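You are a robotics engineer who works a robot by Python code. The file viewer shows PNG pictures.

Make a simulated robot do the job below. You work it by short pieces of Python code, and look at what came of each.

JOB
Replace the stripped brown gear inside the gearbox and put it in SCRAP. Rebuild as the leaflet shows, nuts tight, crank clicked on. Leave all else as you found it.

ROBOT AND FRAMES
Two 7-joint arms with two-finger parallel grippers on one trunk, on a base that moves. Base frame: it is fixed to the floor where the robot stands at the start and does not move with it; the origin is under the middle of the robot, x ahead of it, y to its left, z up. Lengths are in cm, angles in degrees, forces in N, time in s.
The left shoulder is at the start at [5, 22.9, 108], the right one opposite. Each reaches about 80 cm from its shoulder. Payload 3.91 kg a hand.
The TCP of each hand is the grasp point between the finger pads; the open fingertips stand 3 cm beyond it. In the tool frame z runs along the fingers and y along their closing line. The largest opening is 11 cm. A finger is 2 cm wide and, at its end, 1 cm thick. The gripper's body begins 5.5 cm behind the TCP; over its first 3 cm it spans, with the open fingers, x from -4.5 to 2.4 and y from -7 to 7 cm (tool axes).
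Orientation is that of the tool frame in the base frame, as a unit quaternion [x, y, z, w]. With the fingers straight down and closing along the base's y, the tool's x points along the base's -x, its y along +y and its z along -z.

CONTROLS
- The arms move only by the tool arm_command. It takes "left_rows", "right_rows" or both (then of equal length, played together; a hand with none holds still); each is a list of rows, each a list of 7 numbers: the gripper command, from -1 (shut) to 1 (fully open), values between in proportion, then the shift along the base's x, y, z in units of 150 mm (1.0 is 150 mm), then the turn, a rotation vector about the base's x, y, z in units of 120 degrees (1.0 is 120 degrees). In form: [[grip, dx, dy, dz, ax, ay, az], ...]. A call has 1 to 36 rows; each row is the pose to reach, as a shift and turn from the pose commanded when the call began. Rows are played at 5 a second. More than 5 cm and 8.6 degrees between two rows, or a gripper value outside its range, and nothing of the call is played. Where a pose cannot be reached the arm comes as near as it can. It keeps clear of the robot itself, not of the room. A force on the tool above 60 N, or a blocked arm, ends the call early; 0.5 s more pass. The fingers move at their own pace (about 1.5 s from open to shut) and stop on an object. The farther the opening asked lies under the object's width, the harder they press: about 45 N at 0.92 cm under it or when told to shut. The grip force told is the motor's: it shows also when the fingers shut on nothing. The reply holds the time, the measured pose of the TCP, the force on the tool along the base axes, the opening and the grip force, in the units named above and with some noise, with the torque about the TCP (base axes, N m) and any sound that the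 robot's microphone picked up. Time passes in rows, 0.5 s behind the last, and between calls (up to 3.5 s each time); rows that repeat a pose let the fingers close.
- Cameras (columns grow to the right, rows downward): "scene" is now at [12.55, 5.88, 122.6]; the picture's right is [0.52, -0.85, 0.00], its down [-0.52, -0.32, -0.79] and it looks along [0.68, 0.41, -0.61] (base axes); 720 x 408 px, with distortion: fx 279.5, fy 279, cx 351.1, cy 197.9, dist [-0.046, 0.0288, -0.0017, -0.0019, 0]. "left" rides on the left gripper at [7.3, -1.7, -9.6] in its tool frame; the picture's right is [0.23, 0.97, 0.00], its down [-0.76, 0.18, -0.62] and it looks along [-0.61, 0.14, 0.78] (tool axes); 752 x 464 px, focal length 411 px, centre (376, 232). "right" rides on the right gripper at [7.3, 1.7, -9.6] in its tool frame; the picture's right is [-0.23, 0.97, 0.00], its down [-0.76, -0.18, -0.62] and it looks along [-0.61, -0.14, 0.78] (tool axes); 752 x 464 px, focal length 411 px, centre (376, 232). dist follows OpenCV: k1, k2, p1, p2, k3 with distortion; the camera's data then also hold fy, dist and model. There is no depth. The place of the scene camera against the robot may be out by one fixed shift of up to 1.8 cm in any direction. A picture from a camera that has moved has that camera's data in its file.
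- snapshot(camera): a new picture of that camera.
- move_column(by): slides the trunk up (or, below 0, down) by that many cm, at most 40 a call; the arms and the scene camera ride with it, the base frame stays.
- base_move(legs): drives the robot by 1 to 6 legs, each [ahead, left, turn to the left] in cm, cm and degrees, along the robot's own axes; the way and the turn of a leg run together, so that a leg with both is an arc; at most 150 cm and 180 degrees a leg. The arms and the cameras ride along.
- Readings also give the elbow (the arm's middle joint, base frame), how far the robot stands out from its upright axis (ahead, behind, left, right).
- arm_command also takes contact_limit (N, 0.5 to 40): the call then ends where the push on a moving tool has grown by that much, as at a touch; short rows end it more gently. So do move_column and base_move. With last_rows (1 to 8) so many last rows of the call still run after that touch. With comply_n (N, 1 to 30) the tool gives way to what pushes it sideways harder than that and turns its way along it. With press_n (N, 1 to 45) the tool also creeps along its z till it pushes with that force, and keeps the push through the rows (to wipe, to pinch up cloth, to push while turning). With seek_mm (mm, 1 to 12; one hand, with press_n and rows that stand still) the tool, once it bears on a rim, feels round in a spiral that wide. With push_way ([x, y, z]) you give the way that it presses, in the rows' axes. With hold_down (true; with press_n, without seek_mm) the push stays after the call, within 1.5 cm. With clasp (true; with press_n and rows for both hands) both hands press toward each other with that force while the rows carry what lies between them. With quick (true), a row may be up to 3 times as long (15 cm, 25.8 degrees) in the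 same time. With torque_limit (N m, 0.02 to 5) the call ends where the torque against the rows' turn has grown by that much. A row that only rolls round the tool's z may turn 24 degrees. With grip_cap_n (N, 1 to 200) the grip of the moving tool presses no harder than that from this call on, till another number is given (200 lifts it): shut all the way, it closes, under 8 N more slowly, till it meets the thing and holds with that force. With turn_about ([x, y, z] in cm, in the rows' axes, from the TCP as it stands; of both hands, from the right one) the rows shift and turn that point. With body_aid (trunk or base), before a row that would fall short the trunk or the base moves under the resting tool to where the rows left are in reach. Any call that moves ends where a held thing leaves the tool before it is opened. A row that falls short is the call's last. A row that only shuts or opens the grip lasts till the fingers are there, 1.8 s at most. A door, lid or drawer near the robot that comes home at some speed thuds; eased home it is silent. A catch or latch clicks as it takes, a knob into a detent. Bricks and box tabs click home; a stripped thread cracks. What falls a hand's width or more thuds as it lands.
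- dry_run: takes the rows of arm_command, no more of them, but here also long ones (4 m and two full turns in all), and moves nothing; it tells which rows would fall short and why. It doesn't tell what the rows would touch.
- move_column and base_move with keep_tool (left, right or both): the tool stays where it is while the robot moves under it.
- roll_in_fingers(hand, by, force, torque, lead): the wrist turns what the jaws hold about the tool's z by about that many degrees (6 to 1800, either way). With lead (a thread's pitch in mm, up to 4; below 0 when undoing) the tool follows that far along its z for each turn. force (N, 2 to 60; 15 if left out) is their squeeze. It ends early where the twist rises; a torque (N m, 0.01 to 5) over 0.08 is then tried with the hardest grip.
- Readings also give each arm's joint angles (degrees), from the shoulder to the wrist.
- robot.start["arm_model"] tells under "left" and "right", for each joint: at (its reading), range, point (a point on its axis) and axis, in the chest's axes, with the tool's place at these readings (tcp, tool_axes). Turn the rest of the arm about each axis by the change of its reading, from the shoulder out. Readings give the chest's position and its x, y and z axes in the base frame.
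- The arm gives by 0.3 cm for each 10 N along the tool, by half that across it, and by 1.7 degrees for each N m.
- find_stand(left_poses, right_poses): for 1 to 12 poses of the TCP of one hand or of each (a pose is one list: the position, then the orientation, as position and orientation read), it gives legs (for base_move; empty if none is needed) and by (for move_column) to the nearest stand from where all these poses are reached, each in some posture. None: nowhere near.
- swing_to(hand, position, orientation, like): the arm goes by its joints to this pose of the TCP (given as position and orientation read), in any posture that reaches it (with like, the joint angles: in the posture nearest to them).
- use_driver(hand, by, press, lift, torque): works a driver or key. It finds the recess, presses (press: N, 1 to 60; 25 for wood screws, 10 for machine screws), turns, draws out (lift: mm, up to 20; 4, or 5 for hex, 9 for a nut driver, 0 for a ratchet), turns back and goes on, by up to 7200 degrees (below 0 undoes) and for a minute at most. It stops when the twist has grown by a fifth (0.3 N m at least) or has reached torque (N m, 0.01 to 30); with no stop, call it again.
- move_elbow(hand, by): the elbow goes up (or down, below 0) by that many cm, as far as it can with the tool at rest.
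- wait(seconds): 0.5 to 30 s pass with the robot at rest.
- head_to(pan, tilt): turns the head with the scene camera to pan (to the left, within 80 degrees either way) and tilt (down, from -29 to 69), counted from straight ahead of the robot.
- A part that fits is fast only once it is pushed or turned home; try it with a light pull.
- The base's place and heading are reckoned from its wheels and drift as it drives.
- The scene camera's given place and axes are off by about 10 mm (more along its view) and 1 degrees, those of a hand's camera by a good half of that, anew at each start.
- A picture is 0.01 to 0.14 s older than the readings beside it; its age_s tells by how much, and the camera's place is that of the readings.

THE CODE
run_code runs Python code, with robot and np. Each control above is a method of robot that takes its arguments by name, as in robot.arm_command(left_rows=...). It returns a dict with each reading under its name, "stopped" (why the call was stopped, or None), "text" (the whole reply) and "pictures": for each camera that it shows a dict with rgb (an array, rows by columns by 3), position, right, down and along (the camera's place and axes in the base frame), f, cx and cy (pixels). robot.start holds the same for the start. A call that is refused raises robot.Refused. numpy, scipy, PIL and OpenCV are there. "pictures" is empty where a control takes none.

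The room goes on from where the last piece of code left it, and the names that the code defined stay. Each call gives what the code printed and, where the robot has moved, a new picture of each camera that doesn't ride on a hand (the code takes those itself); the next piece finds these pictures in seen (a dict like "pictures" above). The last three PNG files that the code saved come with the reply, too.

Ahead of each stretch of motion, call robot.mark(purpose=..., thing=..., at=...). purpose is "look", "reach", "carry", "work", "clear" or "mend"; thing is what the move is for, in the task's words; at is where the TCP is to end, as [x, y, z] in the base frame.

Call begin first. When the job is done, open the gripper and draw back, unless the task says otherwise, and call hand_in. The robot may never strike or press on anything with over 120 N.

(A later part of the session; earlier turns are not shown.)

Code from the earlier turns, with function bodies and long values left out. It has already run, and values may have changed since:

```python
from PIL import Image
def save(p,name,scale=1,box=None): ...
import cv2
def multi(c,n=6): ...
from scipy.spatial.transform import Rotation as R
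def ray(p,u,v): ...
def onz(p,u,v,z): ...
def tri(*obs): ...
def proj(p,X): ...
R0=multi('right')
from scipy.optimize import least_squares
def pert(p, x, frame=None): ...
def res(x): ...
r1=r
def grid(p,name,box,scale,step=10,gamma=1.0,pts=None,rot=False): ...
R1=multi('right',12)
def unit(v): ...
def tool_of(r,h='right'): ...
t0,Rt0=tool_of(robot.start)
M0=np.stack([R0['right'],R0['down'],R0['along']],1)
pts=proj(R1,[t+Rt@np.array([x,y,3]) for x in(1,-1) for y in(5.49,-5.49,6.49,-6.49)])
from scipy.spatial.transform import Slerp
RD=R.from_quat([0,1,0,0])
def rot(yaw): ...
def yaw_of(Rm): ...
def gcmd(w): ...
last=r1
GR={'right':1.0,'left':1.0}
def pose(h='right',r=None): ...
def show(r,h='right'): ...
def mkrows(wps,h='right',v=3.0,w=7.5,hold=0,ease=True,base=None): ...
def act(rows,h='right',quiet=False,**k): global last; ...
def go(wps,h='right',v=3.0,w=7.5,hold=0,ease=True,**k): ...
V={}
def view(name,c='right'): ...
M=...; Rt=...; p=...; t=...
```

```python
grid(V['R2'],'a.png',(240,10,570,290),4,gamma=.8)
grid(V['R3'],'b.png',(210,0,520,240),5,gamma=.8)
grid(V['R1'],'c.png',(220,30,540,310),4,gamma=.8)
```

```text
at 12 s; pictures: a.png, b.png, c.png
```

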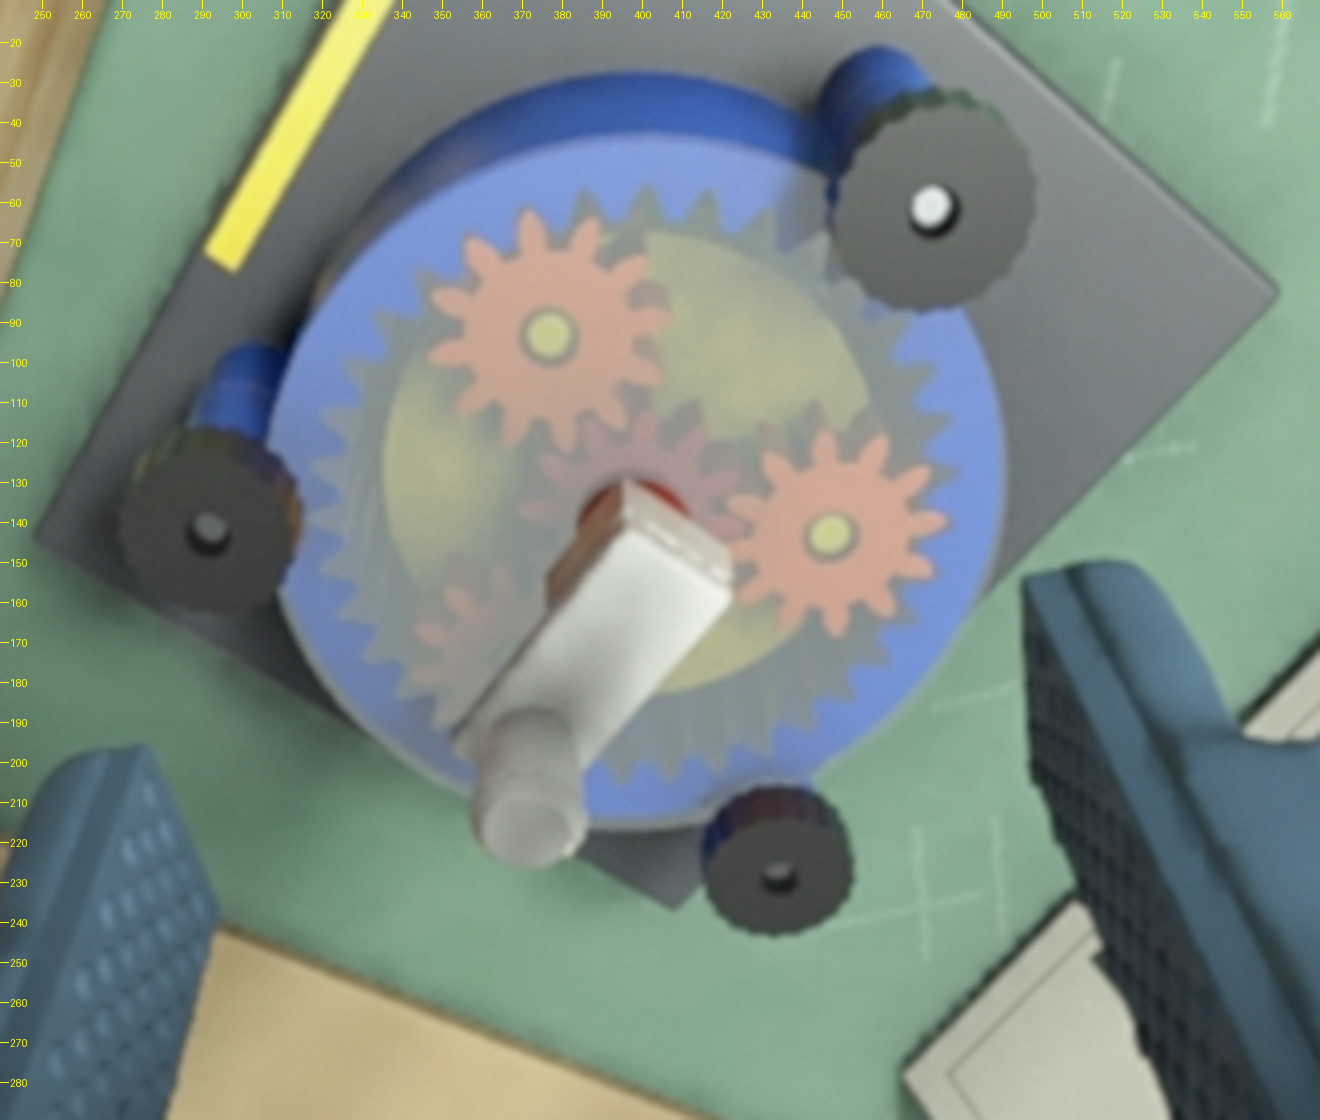

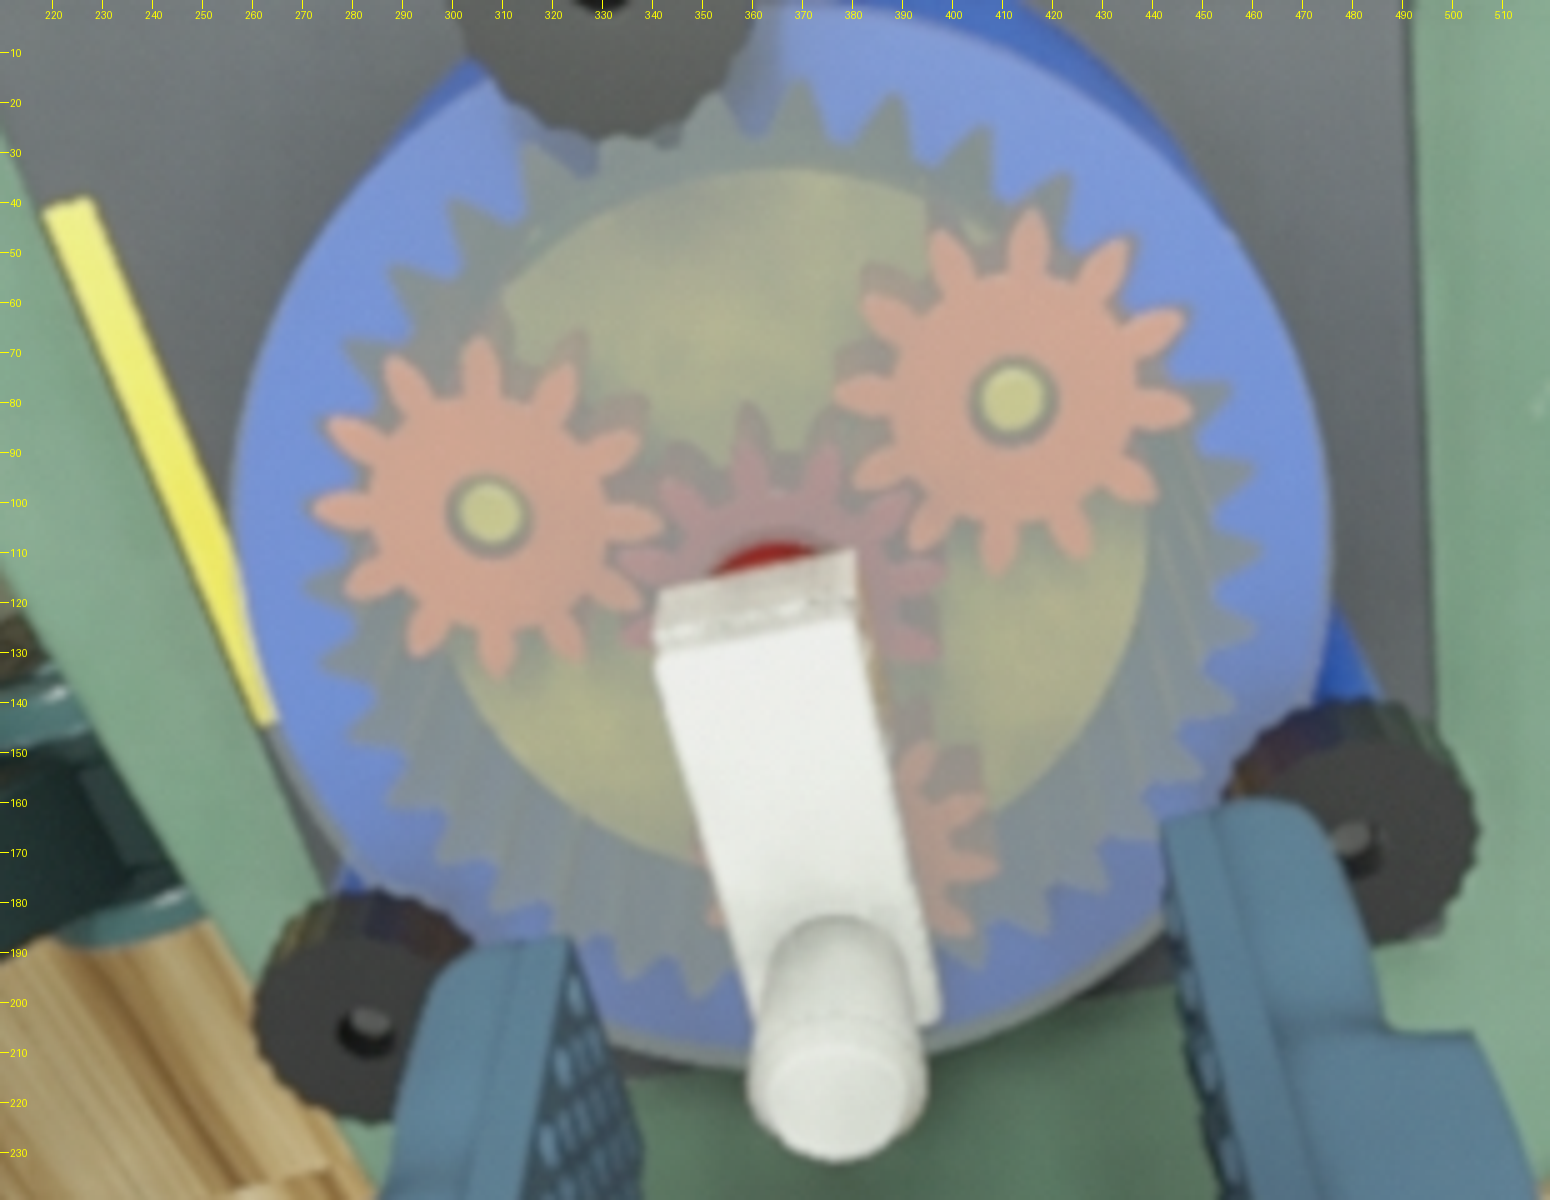

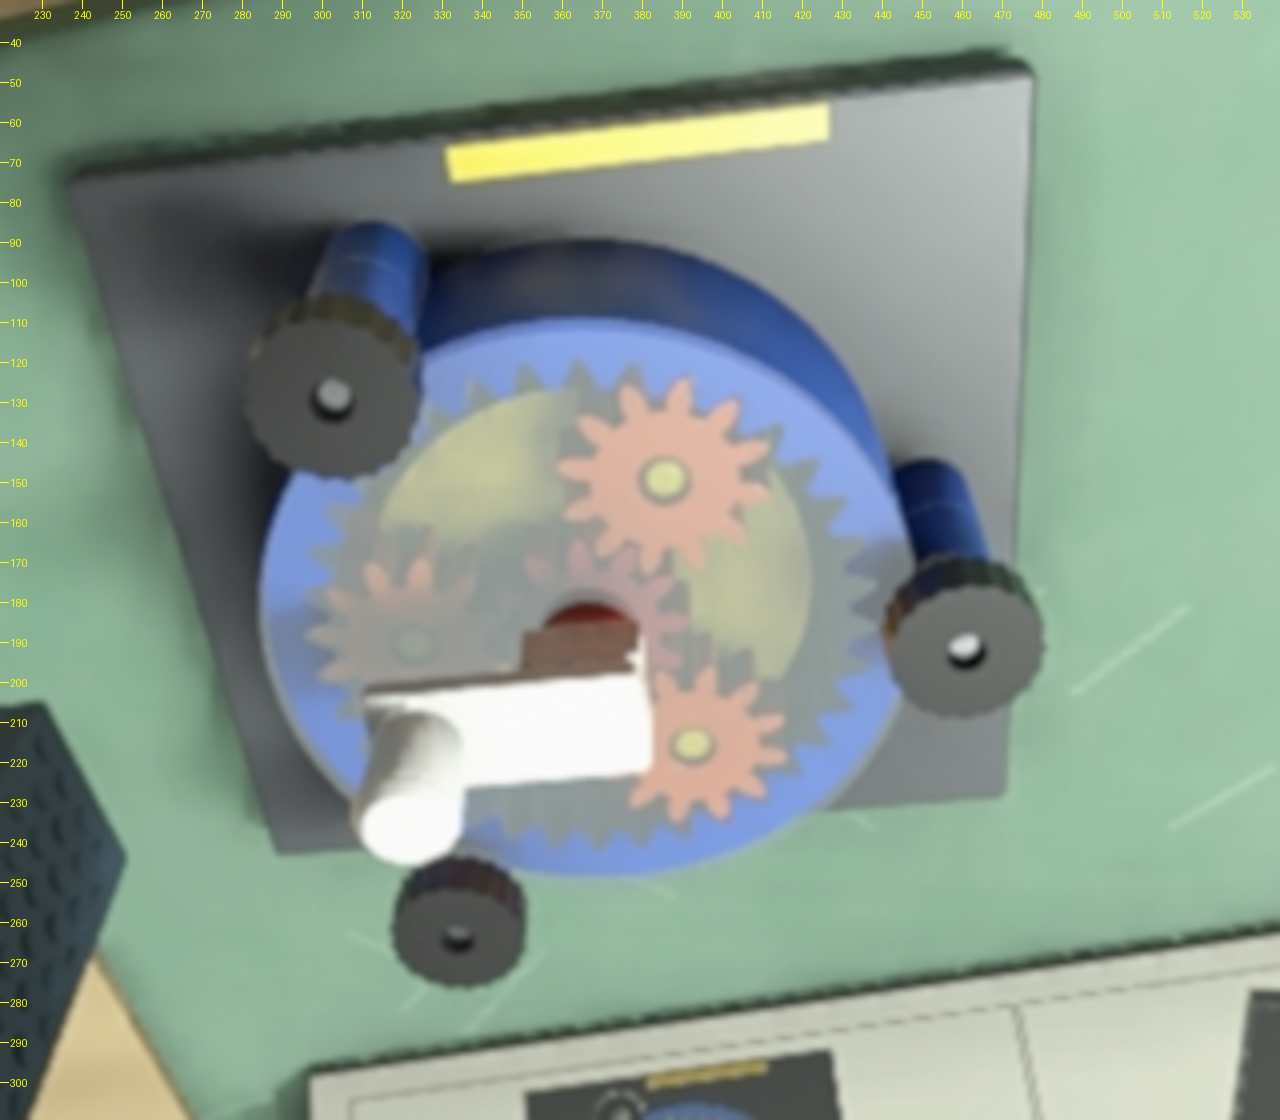

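```python
az=np.radians(13.1);tl=np.radians(38.46)
HEp=np.array([7.27,1.68,-9.575])
_r=np.array([-np.sin(az),np.cos(az),0]);_a=np.array([-np.cos(az)*np.sin(tl),-np.sin(az)*np.sin(tl),np.cos(tl)]);HEM=np.stack([_r,np.cross(_a,_r),_a],1)
def toolpose(p):
    M=np.stack([p['right'],p['down'],p['along']],1);U,_,Wt=np.linalg.svd(M);M=U@Wt
    Rt=M@HEM.T; return p['position']-Rt@HEp,Rt
def camfrom(t,Rt,he,p):
    q=dict(p);M=Rt@HEM@R.from_rotvec(np.radians(he[3:6])).as_matrix()
    q['position']=t+Rt@(HEp+he[:3]);q['right'],q['down'],q['along']=M.T
    return q
OB={'pinP':{'R1':(385.75,149.25),'R2':(376.75,93.5),'R3':(307.5,102.1)},
'pinQ':{'R1':(392.5,215.5),'R2':(447,143.5),'R3':(411.9,79.5)},
'nutA':{'R1':(302.75,129.25),'R2':(291.75,142.75),'R3':(282.7,205.7)},
'nutB':{'R1':(461,192.25),'R2':(473,62.25)},
'nutC':{'R1':(334.25,264.25),'R2':(434.25,228.75)},
'yir':{'R1':(332.5,75.25),'R2':(298.25,77.75)},
'yor':{'R1':(330.75,66.5),'R2':(290.5,73),'R3':(261.9,145.1)},
'yil':{'R1':(426.75,64.25),'R3':(227.7,38.7)},
'yol':{'R1':(426.75,55.25),'R3':(217.9,41.7)},
'pnr':{'R1':(236.5,75.5),'R2':(248,144)},
'pfl':{'R1':(470.75,228.5),'R2':(559.75,82.5)},
'pfr':{'R1':(288.75,243.25),'R2':(408.25,237.25)},
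'leaf':{'R1':(307.25,304.5),'R2':(476.5,278),'R3':(623,165.5)},
'scr':{'R2':(470.25,236.5),'R3':(570.5,128.5)},
'knob':{'R1':(322,236.75),'R2':(371.25,217.25),'R3':(376.7,219.9)},
'spare':{'R1':(99.5,174.5),'R3':(404,327.5)},
'matc':{'R1':(132.5,79.5),'R2':(206.5,208.5)}}
FO=[(10.98,1,1,550.3,143.3),(10.98,1,-1,548.3,191),(10.98,-1,1,230.5,204.8),(10.98,-1,-1,251.3,243.5),
(7.46,1,1,495,153.75),(7.46,1,-1,497,202.5),(7.46,-1,1,276.5,195.5),(7.46,-1,-1,294.5,236.5),(3.94,1,1,441.5,163.3),(3.94,-1,1,323.5,186.5)]
def bundle(OB,usef=True,verbose=True,extra=None):
    names=list(OB);vs=sorted({k for o in OB.values() for k in o});TP={k:toolpose(V[k]) for k in vs}
    X0=np.array([tri(*[(V[k],*uv) for k,uv in OB[n].items()])[0] for n in names])
    def res(x):
        he=x[:6];f=x[6:10];dv=x[10:10+6*len(vs)].reshape(-1,6);X=x[10+6*len(vs):].reshape(-1,3);o=[]
        C={k:camfrom(TP[k][0]+dv[i,:3],R.from_rotvec(np.radians(dv[i,3:])).as_matrix()@TP[k][1],he,V[k]) for i,k in enumerate(vs)}
        for n,Xi in zip(names,X):
            for k,uv in OB[n].items(): o+=list((proj(C[k],Xi)[0]-uv)/.4)
        c0=camfrom(np.zeros(3),np.eye(3),he,V['R1'])
        if usef:
            for w,sy,sx,u,v in FO: o+=list((proj(c0,[f[3]+sx*f[0],sy*(w/2+f[2]),f[1]])[0]-[u,v])/.7)
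        o+=list(he/.6)+[(f[0]-.9)/.3,(f[1]-3)/1,f[2]/.2,f[3]/.1]+list((dv/[.015,.015,.015,.03,.03,.03]).ravel())
        g=dict(zip(names,X))
        for grp in (('nutA','nutB','nutC'),('pinP','pinQ'),('yir','yor','yil','yol'),('pnr','pfl','pfr')):
            o+=[(g[a][2]-g[grp[0]][2])/.03 for a in grp[1:]]
        return np.array(o)
    s=least_squares(res,np.r_[np.zeros(6),.9,3,0,0,np.zeros(6*len(vs)),X0.ravel()],loss='soft_l1')
    sd=np.sqrt(np.diag(np.linalg.inv(s.jac.T@s.jac)))
    G=dict(zip(names,s.x[10+6*len(vs):].reshape(-1,3)))
    if verbose:
        print('cost',s.cost,'n',len(s.fun));print('he',s.x[:6].round(3),sd[:6].round(3));print('f',s.x[6:10].round(3),sd[6:10].round(3))
        print(s.x[10:10+6*len(vs)].reshape(-1,6).round(3))
        for n in names: print(n,G[n].round(2),end='; ')
        print()
    return s.x[:6],G,s.x[6:10]
bundle(OB,False);HE,G,FF=bundle(OB)
```

```text
cost 10.610474332508325 n 116
he [ 0.353 -0.263 -0.006  0.418 -0.278  0.084] [0.148 0.133 0.597 0.154 0.377 0.47 ]
f [0.9 3.  0.  0. ] [0.3 1.  0.2 0.1]
[[-0.003 -0.002 -0.001 -0.003  0.002  0.   ]
 [ 0.007  0.     0.     0.002 -0.006  0.004]
 [-0.003  0.002  0.     0.001  0.003 -0.004]]
pinP [50.27 28.7  89.34]; pinQ [55.31 29.22 89.34]; nutA [48.2  24.06 91.01]; nutB [52.35 33.33 91.01]; nutC [58.3  25.11 91.02]; yir [46.82 25.36 86.01]; yor [46.3  25.28 86.01]; yil [46.2  31.24 86.  ]; yol [45.66 31.18 86.01]; pnr [46.84 19.28 85.84]; pfl [59.13 35.76 85.84]; pfr [60.69 20.7  85.84]; leaf [68.31 21.39 85.85]; scr [65.13 23.68 84.73]; knob [53.19 25.01 94.32]; spare [53.66  8.01 86.45]; matc [47.17 12.44 85.66]; 
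cost 16.231170829568804 n 136
he [ 0.634 -0.254  0.13   0.31   0.111 -0.533] [0.066 0.036 0.53  0.137 0.122 0.109]
f [ 0.946  2.775  0.081 -0.042] [0.013 0.533 0.026 0.058]
[[-0.004  0.     0.002 -0.002  0.005  0.002]
 [ 0.013 -0.007  0.005 -0.004 -0.011  0.004]
 [-0.006  0.007 -0.007  0.006  0.002 -0.008]]
pinP [50.23 28.77 88.83]; pinQ [55.35 29.36 88.83]; nutA [48.17 24.03 90.56]; nutB [52.27 33.51 90.55]; nutC [58.44 25.23 90.56]; yir [46.76 25.33 85.48]; yor [46.23 25.25 85.48]; yil [46.05 31.31 85.47]; yol [45.5  31.23 85.48]; pnr [46.86 19.16 85.32]; pfl [59.12 36.06 85.32]; pfr [60.91 20.78 85.32]; leaf [68.67 21.57 85.31]; scr [65.43 23.83 84.13]; knob [53.25 25.05 93.89]; spare [53.93  7.79 85.97]; matc [47.27 12.23 85.17];
at 12 s; pictures: none, as the robot has not moved
```

```python
def cam(n):
    p=V[n] if isinstance(n,str) else n
    return camfrom(*toolpose(p),HE,p)
def rect(n,c,z,half,name=None,ppc=80,gamma=.8,yaw=0,gridstep=1,pts=None,C=None):
    """top view: up=+x (turned by yaw), left=+y"""
    from PIL import ImageDraw
    C=C or cam(n);N=int(2*half*ppc);a=(N/2-.5-np.arange(N))/ppc
    A,B=np.meshgrid(a,a,indexing='ij');cs,sn=np.cos(np.radians(yaw)),np.sin(np.radians(yaw))
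    X=np.stack([c[0]+A*cs-B*sn,c[1]+A*sn+B*cs,np.full_like(A,z)],-1).reshape(-1,3)
    uv=proj(C,X).reshape(N,N,2).astype(np.float32)
    im=cv2.remap(C['rgb'],uv[...,0],uv[...,1],cv2.INTER_CUBIC)
    raw=im
    if name:
        im=Image.fromarray((255*(im/255.)**gamma).astype(np.uint8));d=ImageDraw.Draw(im)
        if gridstep:
            for k in np.arange(-int(half/gridstep),int(half/gridstep)+1)*gridstep:
                s=N/2-k*ppc
                d.text((s-4,10),'%g'%k,fill=(255,255,0));d.text((10,s-5),'%g'%k,fill=(255,255,0))
                for j in np.arange(-int(half/gridstep),int(half/gridstep)+1)*gridstep:
                    t=N/2-j*ppc;d.line([(s-2,t),(s+2,t)],fill=(0,0,0));d.line([(s,t-2),(s,t+2)],fill=(0,0,0))
        if pts is not None:
            for P in pts:
                dx,dy=P[0]-c[0],P[1]-c[1];y=N/2-(dx*cs+dy*sn)*ppc;x=N/2-(-dx*sn+dy*cs)*ppc;d.ellipse([x-1,y-1,x+1,y+1],fill=(0,255,0))
        im.save(name)
    return raw
CEN=np.mean([G['nut'+k] for k in 'ABC'],0)[:2];print(CEN)
rect('R3',CEN,88.83,7.5,'a.png',yaw=6.6);rect('R2',CEN,88.83,7.5,'b.png',yaw=6.6);rect('R1',CEN,88.83,7.5,'c.png',yaw=6.6)
```

```text
[52.96037222 27.58870122]
at 12 s; pictures: a.png, b.png, c.png
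```

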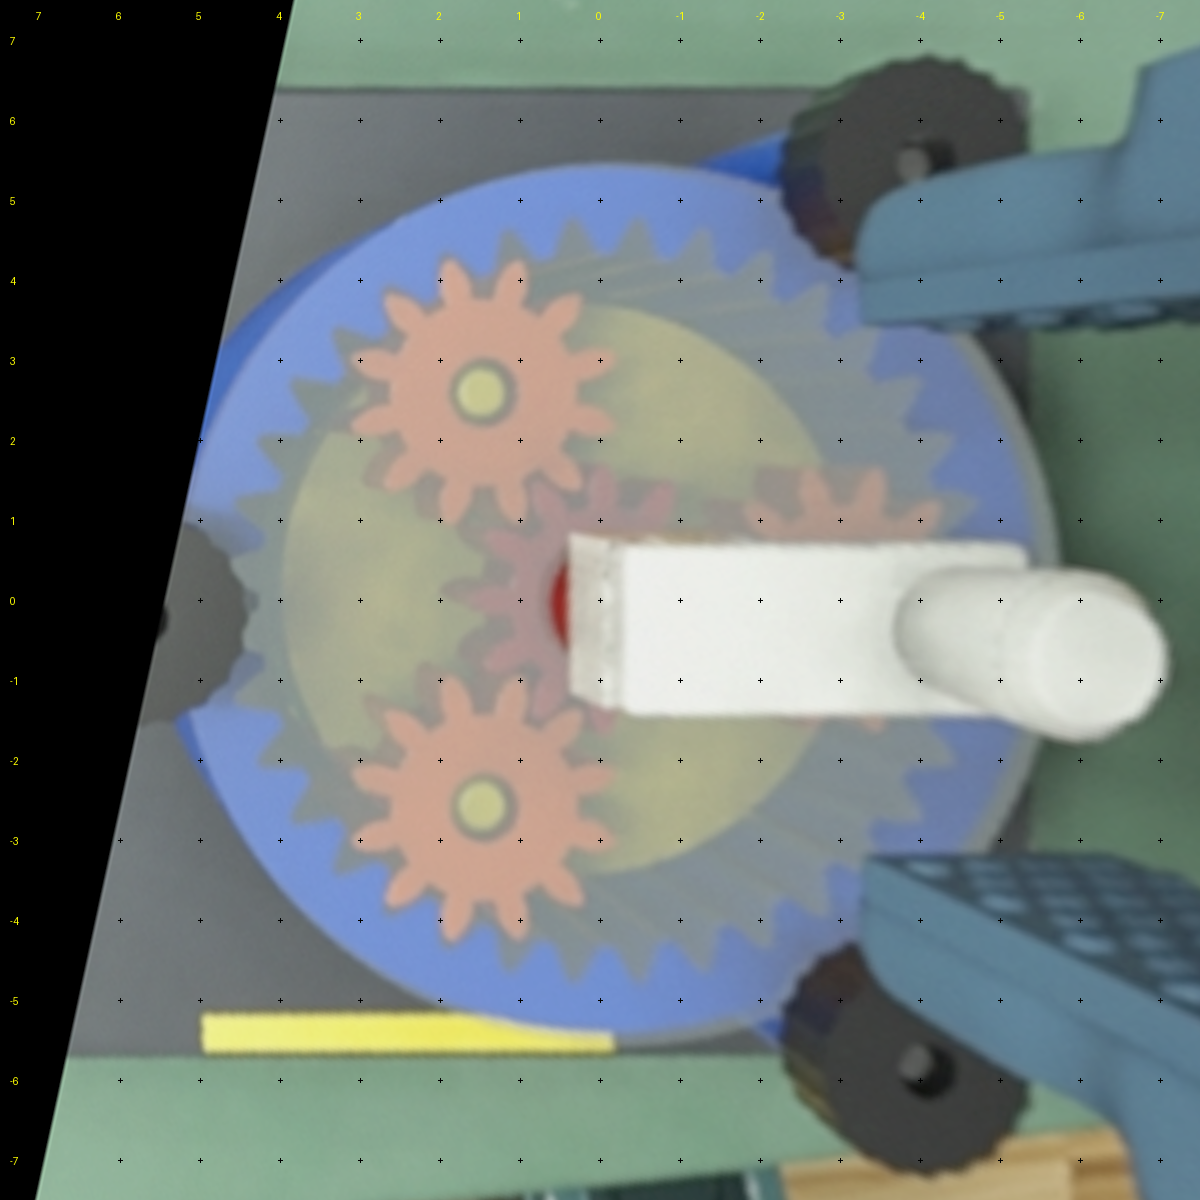

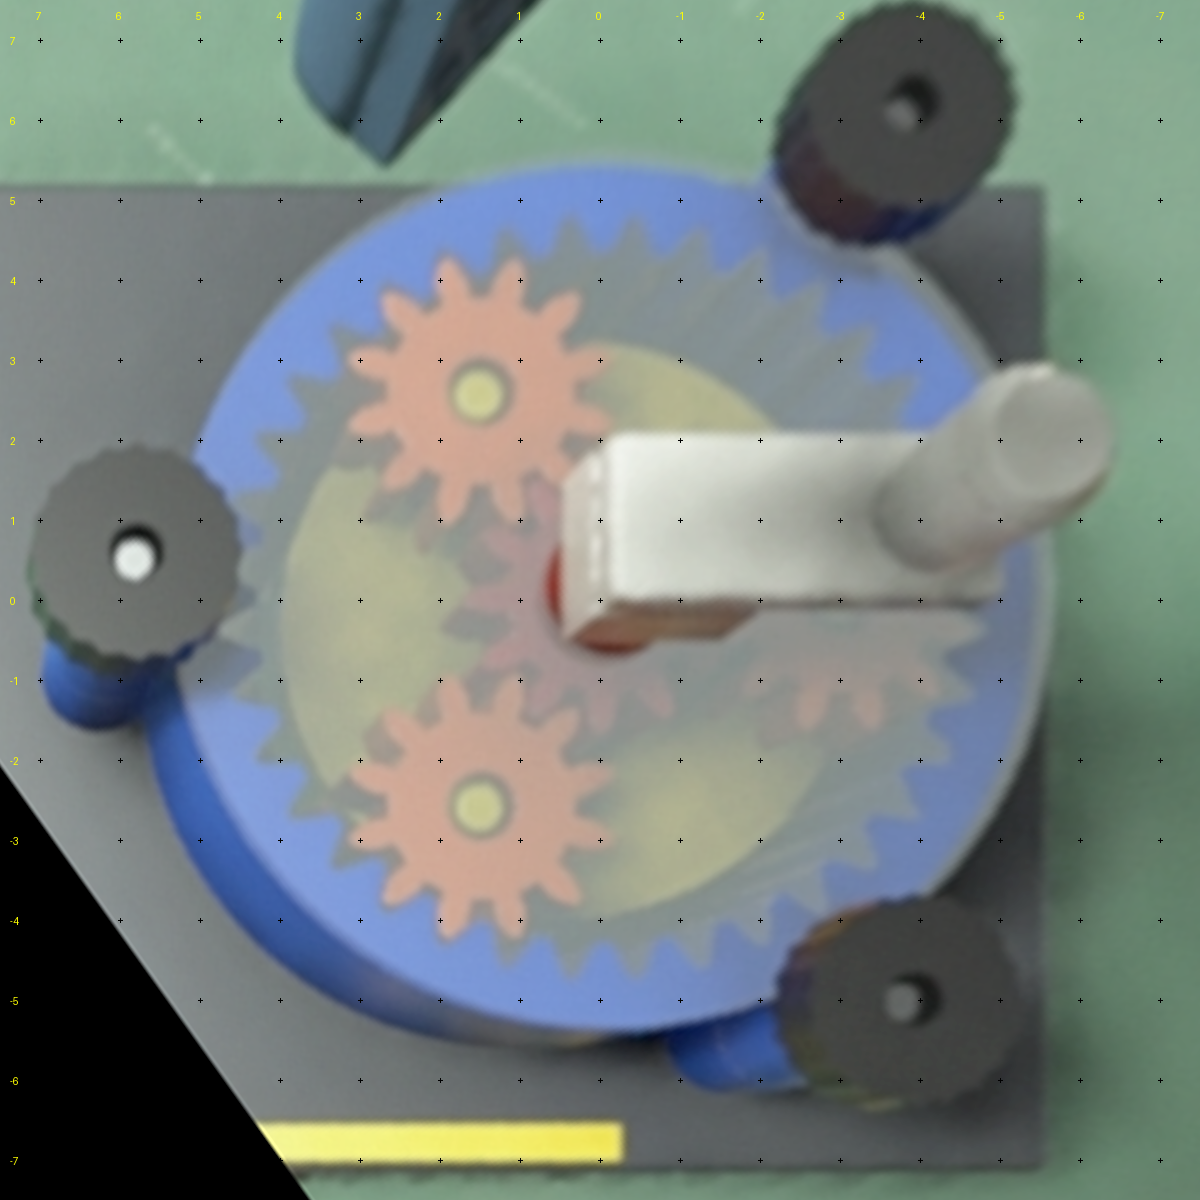

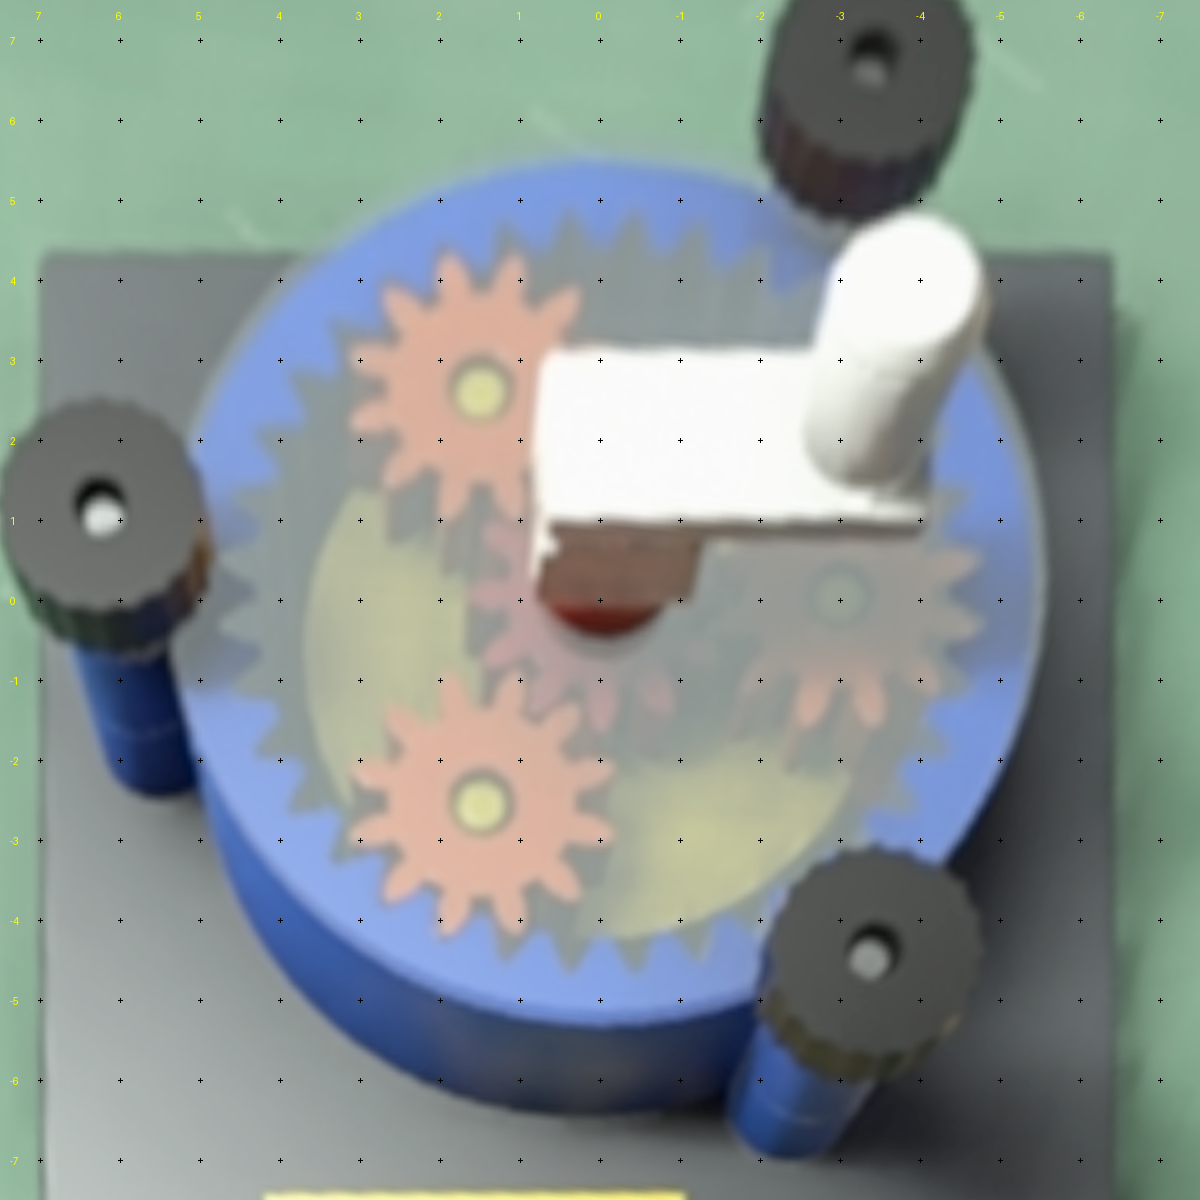

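```python
GY=6.6
def gb(a,b,z=None):
    c,s=np.cos(np.radians(GY)),np.sin(np.radians(GY));p=[CEN[0]+a*c-b*s,CEN[1]+a*s+b*c]
    return np.array(p if z is None else p+[z])
def togb(P):
    c,s=np.cos(np.radians(GY)),np.sin(np.radians(GY));d=np.array(P[:2])-CEN
    return np.array([d[0]*c+d[1]*s,-d[0]*s+d[1]*c]+list(P[2:])).round(2)
def T(**o):
    X,e=tri(*[(cam(k),*uv) for k,uv in o.items()]);return X,togb(X),e
print('crank top far-left',T(R1=(382.5,222),R2=(422.5,158),R3=(378.7,123)))
print('crank top near-left',T(R1=(379.5,198),R2=(396.5,141),R3=(340.3,130.7)))
print('hub bottom near-left',T(R1=(379,184.5),R2=(395.8,128.5),R3=(341.3,117.8)))
print('hub bottom near-right',T(R1=(350,187),R2=(376,153.5)))
for n in ('R0',): V[n]=R0
grid(V['R1'],'a.png',(0,130,150,330),6,gamma=1)
grid(V['R2'],'b.png',(250,330,440,400),7,gamma=1)
grid(V['R3'],'c.png',(630,285,700,335),12,gamma=1)
```

```text
crank top far-left (array([53.69, 28.61, 91.78]), array([ 0.84,  0.93, 91.78]), [0.03, 0.05, 0.01])
crank top near-left (array([51.98, 28.39, 91.7 ]), array([-0.88,  0.91, 91.7 ]), [0.01, 0.02, 0.01])
hub bottom near-left (array([51.95, 28.39, 90.23]), array([-0.91,  0.91, 90.23]), [0.03, 0.04, 0.02])
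hub bottom near-right (array([52.19, 26.54, 90.17]), array([-0.89, -0.95, 90.17]), [0.01, 0.01])
at 12 s; pictures: a.png, b.png, c.png
```

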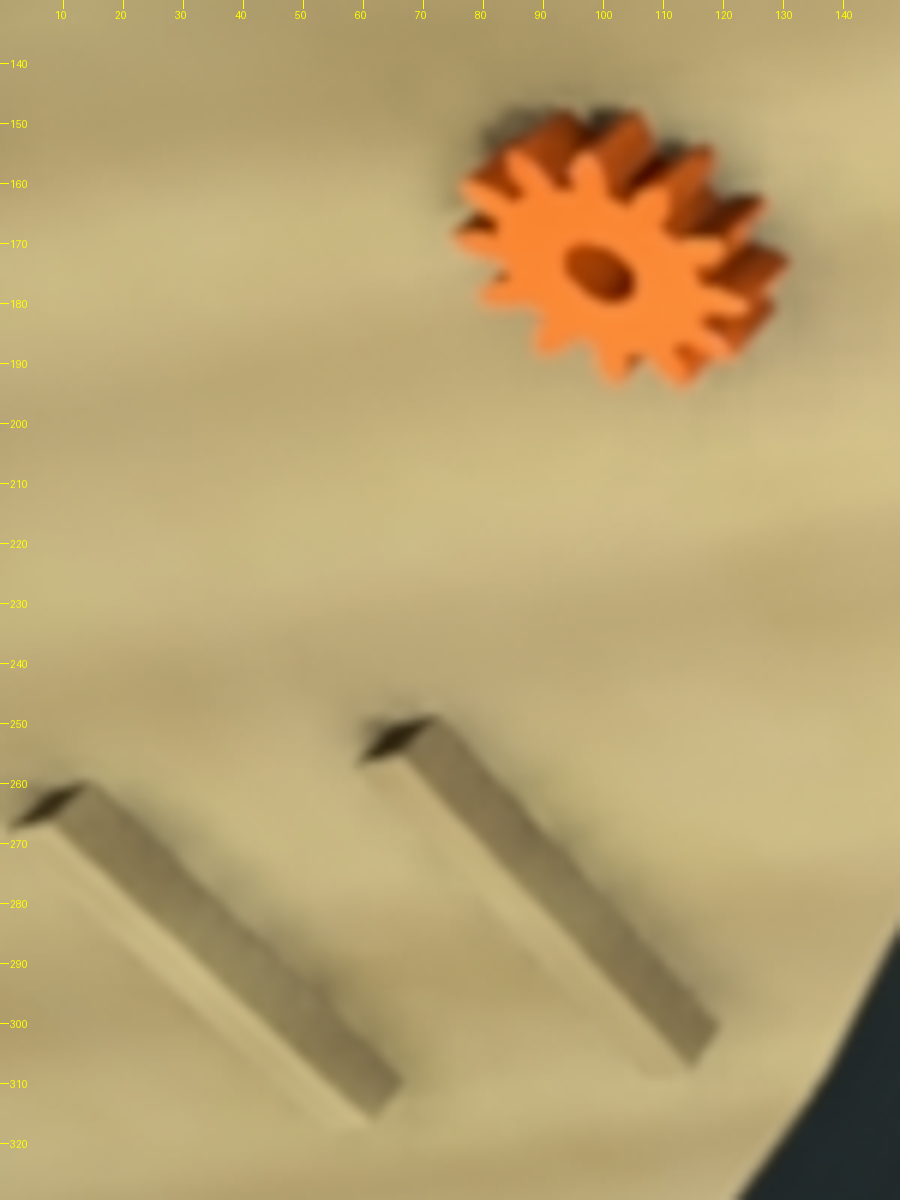

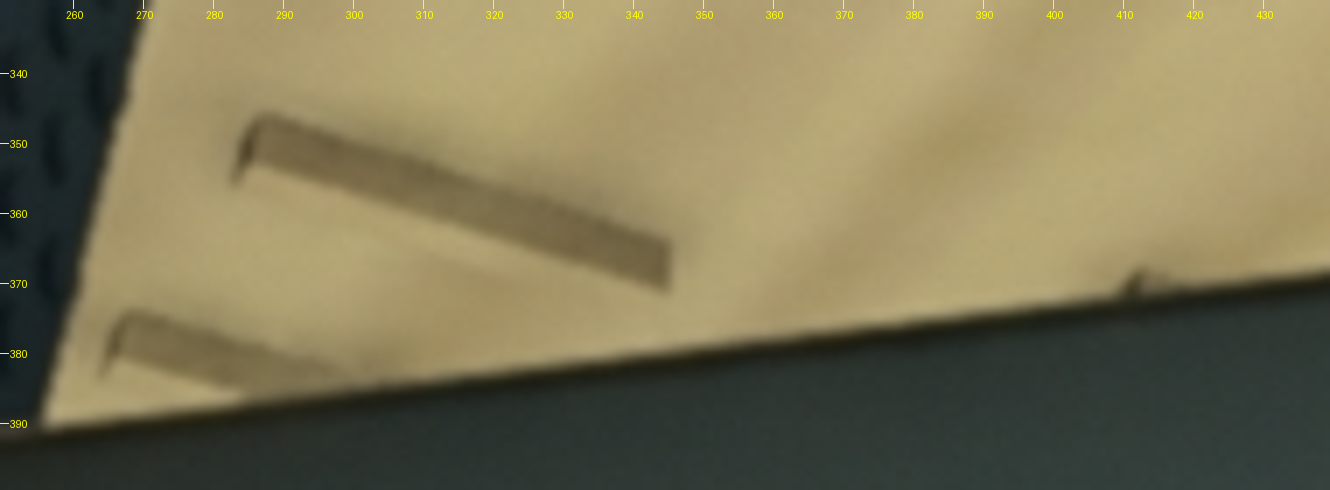

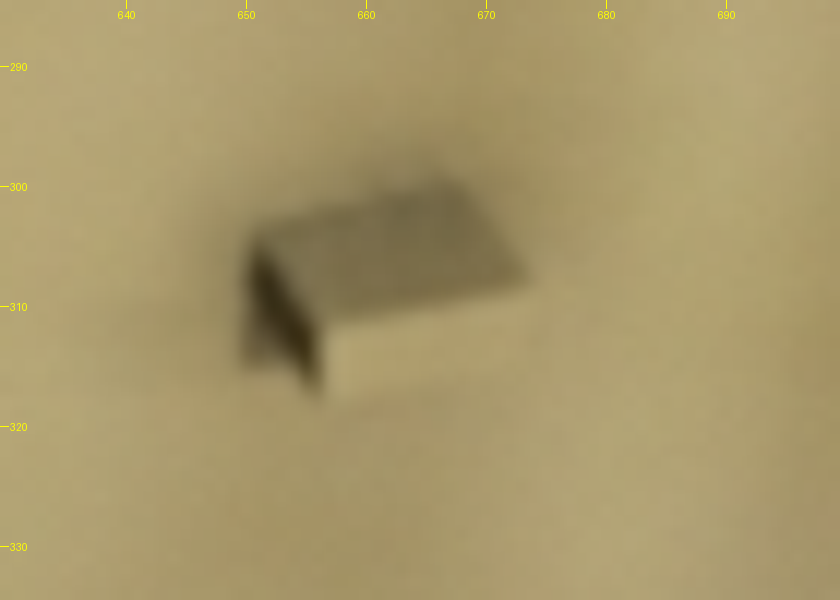

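```python
print('rail1 near bottom',T(R1=(72.5,248.5),R2=(287.5,345.3)))
print('rail1 near top',T(R1=(66.5,255),R2=(285.5,352)))
print('rail1 far bottom',T(R1=(119.5,300.5),R2=(345.5,364)))
print('rail1 far top',T(R1=(115,308),R2=(345,371.5)))
print('rail2 near bottom',T(R1=(14.5,259.3),R2=(268.5,373.5)))
print('rail2 near top',T(R1=(8,266.5),R2=(266,380)))
print('block bottom near',T(R2=(412.5,367.5),R3=(650.8,303.3)))
for zm in (84.7,85.0):
    a=onz(cam('R3'),650.8,303.3,zm);b=onz(cam('R3'),667.5,299.5,zm);print(a,b,[proj(cam('R3'),a+[0,0,h]).round(1) for h in (.8,1,1.2)],onz(cam('R3'),656,317.5,zm+1.1),onz(cam('R3'),656.3,311.5,zm+1.1))
for P,yw in (([71.5,5,90],-160),([72,5,90],-170),([75,3,90],0),([75,9,90],-77),([64,-1,90],-77),([64,-1,90],13),([65,-33,93],-77),([58,-15,88],-77),([58.4,25.2,92.5],-83)):
    rows=mkrows([(P,yw)],v=50,w=90,ease=False)
    print(P,yw,robot.dry_run(right_rows=rows)['text'])
```

```text
rail1 near bottom (array([62.25,  1.33, 84.68]), array([  6.21, -27.15,  84.68]), [0.03, 0.03])
rail1 near top (array([62.12,  1.46, 85.67]), array([  6.1 , -27.01,  85.67]), [0.04, 0.04])
rail1 far bottom (array([68.77,  3.12, 84.88]), array([ 12.89, -26.12,  84.88]), [0.02, 0.02])
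rail1 far top (array([68.7 ,  3.22, 85.9 ]), array([ 12.83, -26.02,  85.9 ]), [0.03, 0.03])
rail2 near bottom (array([63.74, -4.72, 84.53]), array([  6.99, -33.33,  84.53]), [0.02, 0.02])
rail2 near top (array([63.38, -4.17, 85.82]), array([  6.7 , -32.75,  85.82]), [0.07, 0.07])
block bottom near (array([75.  ,  7.35, 84.63]), array([ 19.57, -22.64,  84.63]), [0.05, 0.05])
[74.99211293  7.35493951 84.7       ] [76.24740256  7.70479939 84.7       ] [array([[655.9, 310.5]]), array([[657.2, 312.3]]), array([[658.5, 314.2]])] [75.01305253  6.81842429 85.8       ] [74.79883815  7.59109616 85.8       ]
[74.73193817  7.71098366 85.        ] [75.97145933  8.05644874 85.        ] [array([[655.9, 310.6]]), array([[657.2, 312.4]]), array([[658.6, 314.3]])] [74.74003998  7.19872429 86.1       ] [74.52864641  7.96122151 86.1       ]
[71.5, 5, 90] -160 every row is in reach
[72, 5, 90] -170 every row is in reach
[75, 3, 90] 0 every row is in reach
[75, 9, 90] -77 every row is in reach
[64, -1, 90] -77 every row is in reach
[64, -1, 90] 13 every row is in reach
[65, -33, 93] -77 every row is in reach
[58, -15, 88] -77 every row is in reach
[58.4, 25.2, 92.5] -83 every row is in reach
at 12 s; pictures: scene
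```

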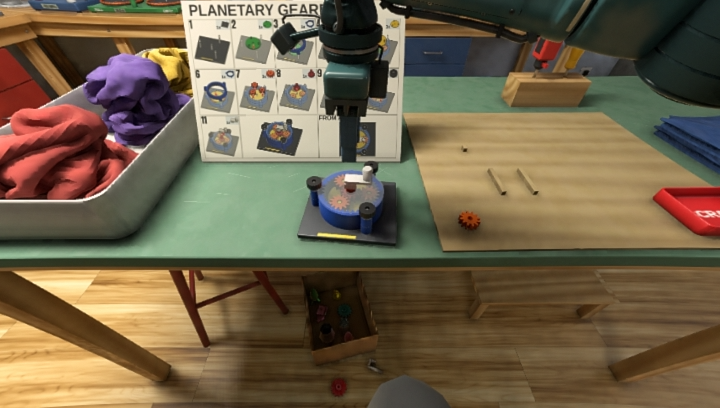

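```python
TIP=FF[1]
def pose(h='right',r=None):
    if r is not None or h!='right':
        r=r or last; return np.array(r[h+'_position'],float),R.from_quat(r[h+'_orientation'])
    t,Rt=toolpose(robot.snapshot(camera='right')['pictures']['right']);return t,R.from_matrix(Rt)
def show(r,h='right'):
    p,Rr=pose(h);m=Rr.as_matrix()
    known=set(robot.start.keys())
    print('t',r.get('time_s'),'pos',p.round(2),'gb',togb(p)[:2],'read',r[h+'_position'],'yaw %.1f'%yaw_of(m),'tilt',np.degrees(m[:2,2]).round(2),'F',r[h+'_wrist_force'],'T',r[h+'_torque'],'w',r[h+'_width'],'g',r[h+'_grasp_force'],'j7',r[h+'_joint angles'][6],'ch',r['chest position'][2],'stop',r['stopped'],{k:v for k,v in r.items() if k not in known and 'joints allow' not in k})
show(last)
go([(gb(0,0,96),-83.4,3.4),(gb(0,0,90.35+TIP),-83.4,3.2)],v=1.2,hold=1,contact_limit=8)
p=view('R4');save(p,'a.png',2)
```

```text
t 11.6 pos [53.88 27.73 99.09] gb [0.93 0.04] read [53.82, 27.63, 99.07] yaw -82.9 tilt [0.24 0.31] F [0.4, -0.1, -0.1] T [0.02, 0.04, -0.01] w 3.94 g 0.0 j7 -16.5 ch 108.11 stop None {}
t 14.6 pos [53.08 27.53 93.08] gb [ 0.12 -0.07] read [52.93, 27.6, 92.91] yaw -83.2 tilt [ 0.01 -0.11] F [-0.2, 0.2, 0.4] T [0.0, 0.0, 0.0] w 3.3 g 0.0 j7 -13.6 ch 108.11 stop None {}
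at 15 s; pictures: scene, a.png
```

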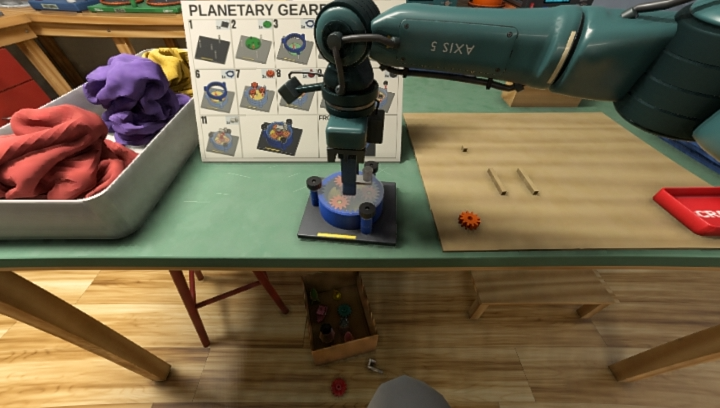

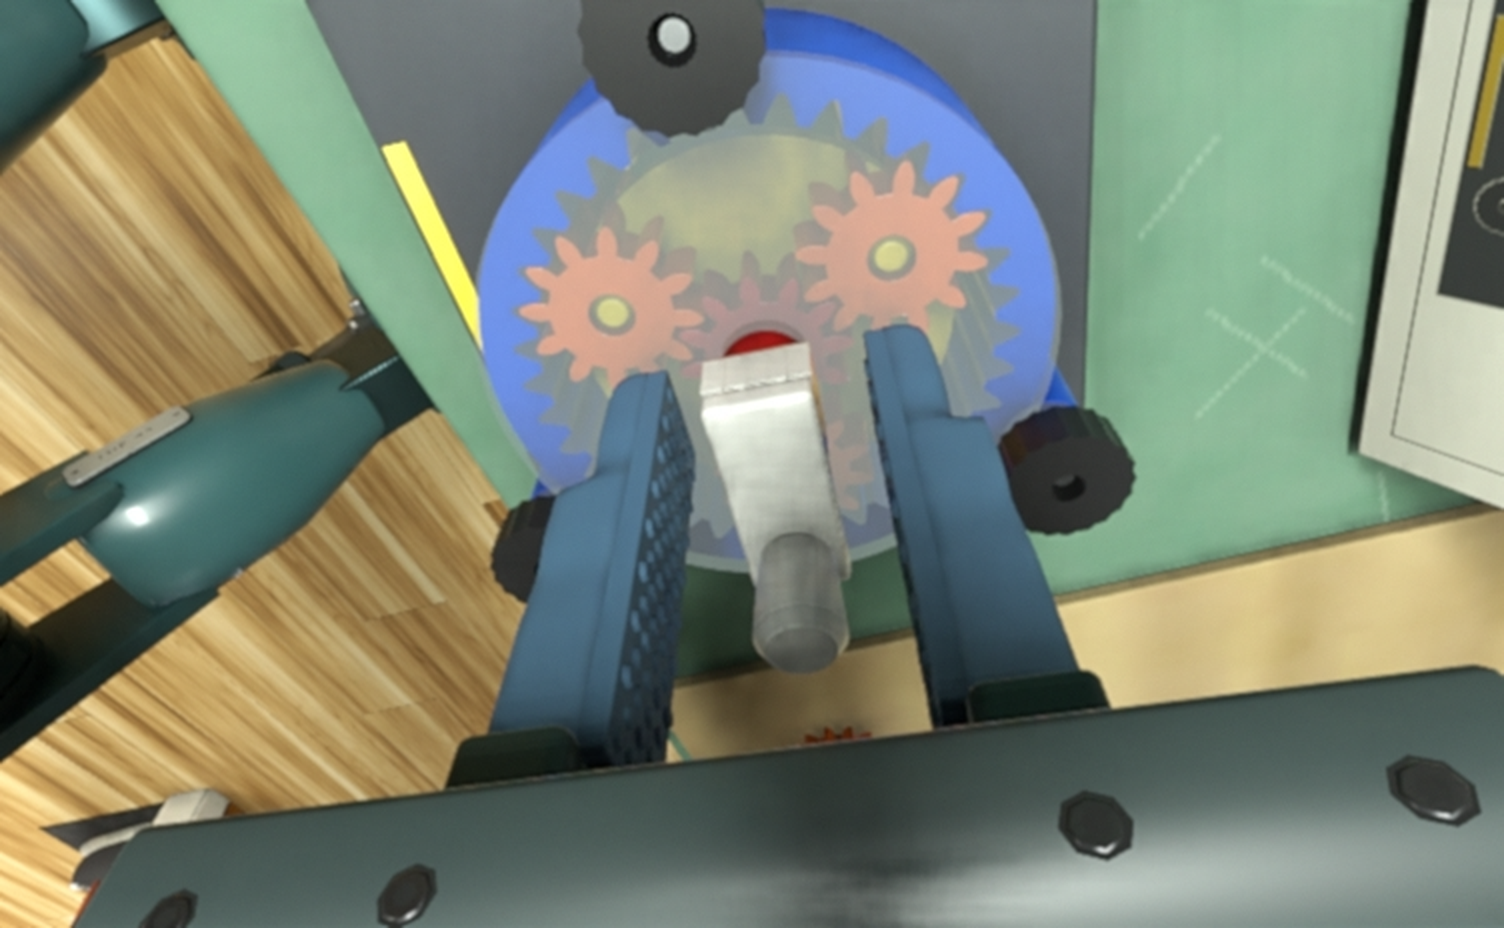

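```python
def blob(n,uv,r=7,ch=None):
    # centroid of the bright yellow pin top
    a=V[n]['rgb'].astype(float);u,v=int(round(uv[0])),int(round(uv[1]))
    w=a[v-r:v+r+1,u-r:u+r+1];s=w[...,1]-w[...,2]+ (w[...,1]-w[...,0])
    s=cv2.resize(s,None,fx=8,fy=8,interpolation=cv2.INTER_CUBIC);yy,xx=np.mgrid[:s.shape[0],:s.shape[1]]
    th=(s[s.shape[0]//2-8:s.shape[0]//2+8,s.shape[0]//2-8:s.shape[0]//2+8].mean()+np.percentile(s,25))/2
    from scipy import ndimage as ni
    lab,_=ni.label(s>th);m=lab==lab[s.shape[0]//2,s.shape[1]//2]
    return (u-r+(xx[m].mean()+.5)/8-.5,v-r+(yy[m].mean()+.5)/8-.5)
C=cam('R4')
for n in OB: print(n,proj(C,G[n])[0].round(1),end='; ')
grid(V['R4'],'a.png',(180,0,450,250),5,gamma=.8,pts=proj(C,list(G.values())))
grid(V['R4'],'b.png',(480,100,752,280),5,gamma=.8,pts=proj(C,list(G.values())))
```

```text
pinP [306.2 153.4]; pinQ [446.  125.2]; nutA [274.9 281.6]; nutB [336.7  14.4]; nutC [534.2 240.1]; yir [260.4 190.8]; yor [250.4 193.2]; yil [202.4  66.8]; yol [189.9  70.2]; pnr [291.6 278.1]; pfl [ 553.4 -134.4]; pfr [540.7 238.5]; leaf [697.  215.1]; scr [633.  170.6]; knob [400.3 322.1]; spare [420.3 388.2]; matc [320.7 347.5];
at 15 s; pictures: a.png, b.png
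```

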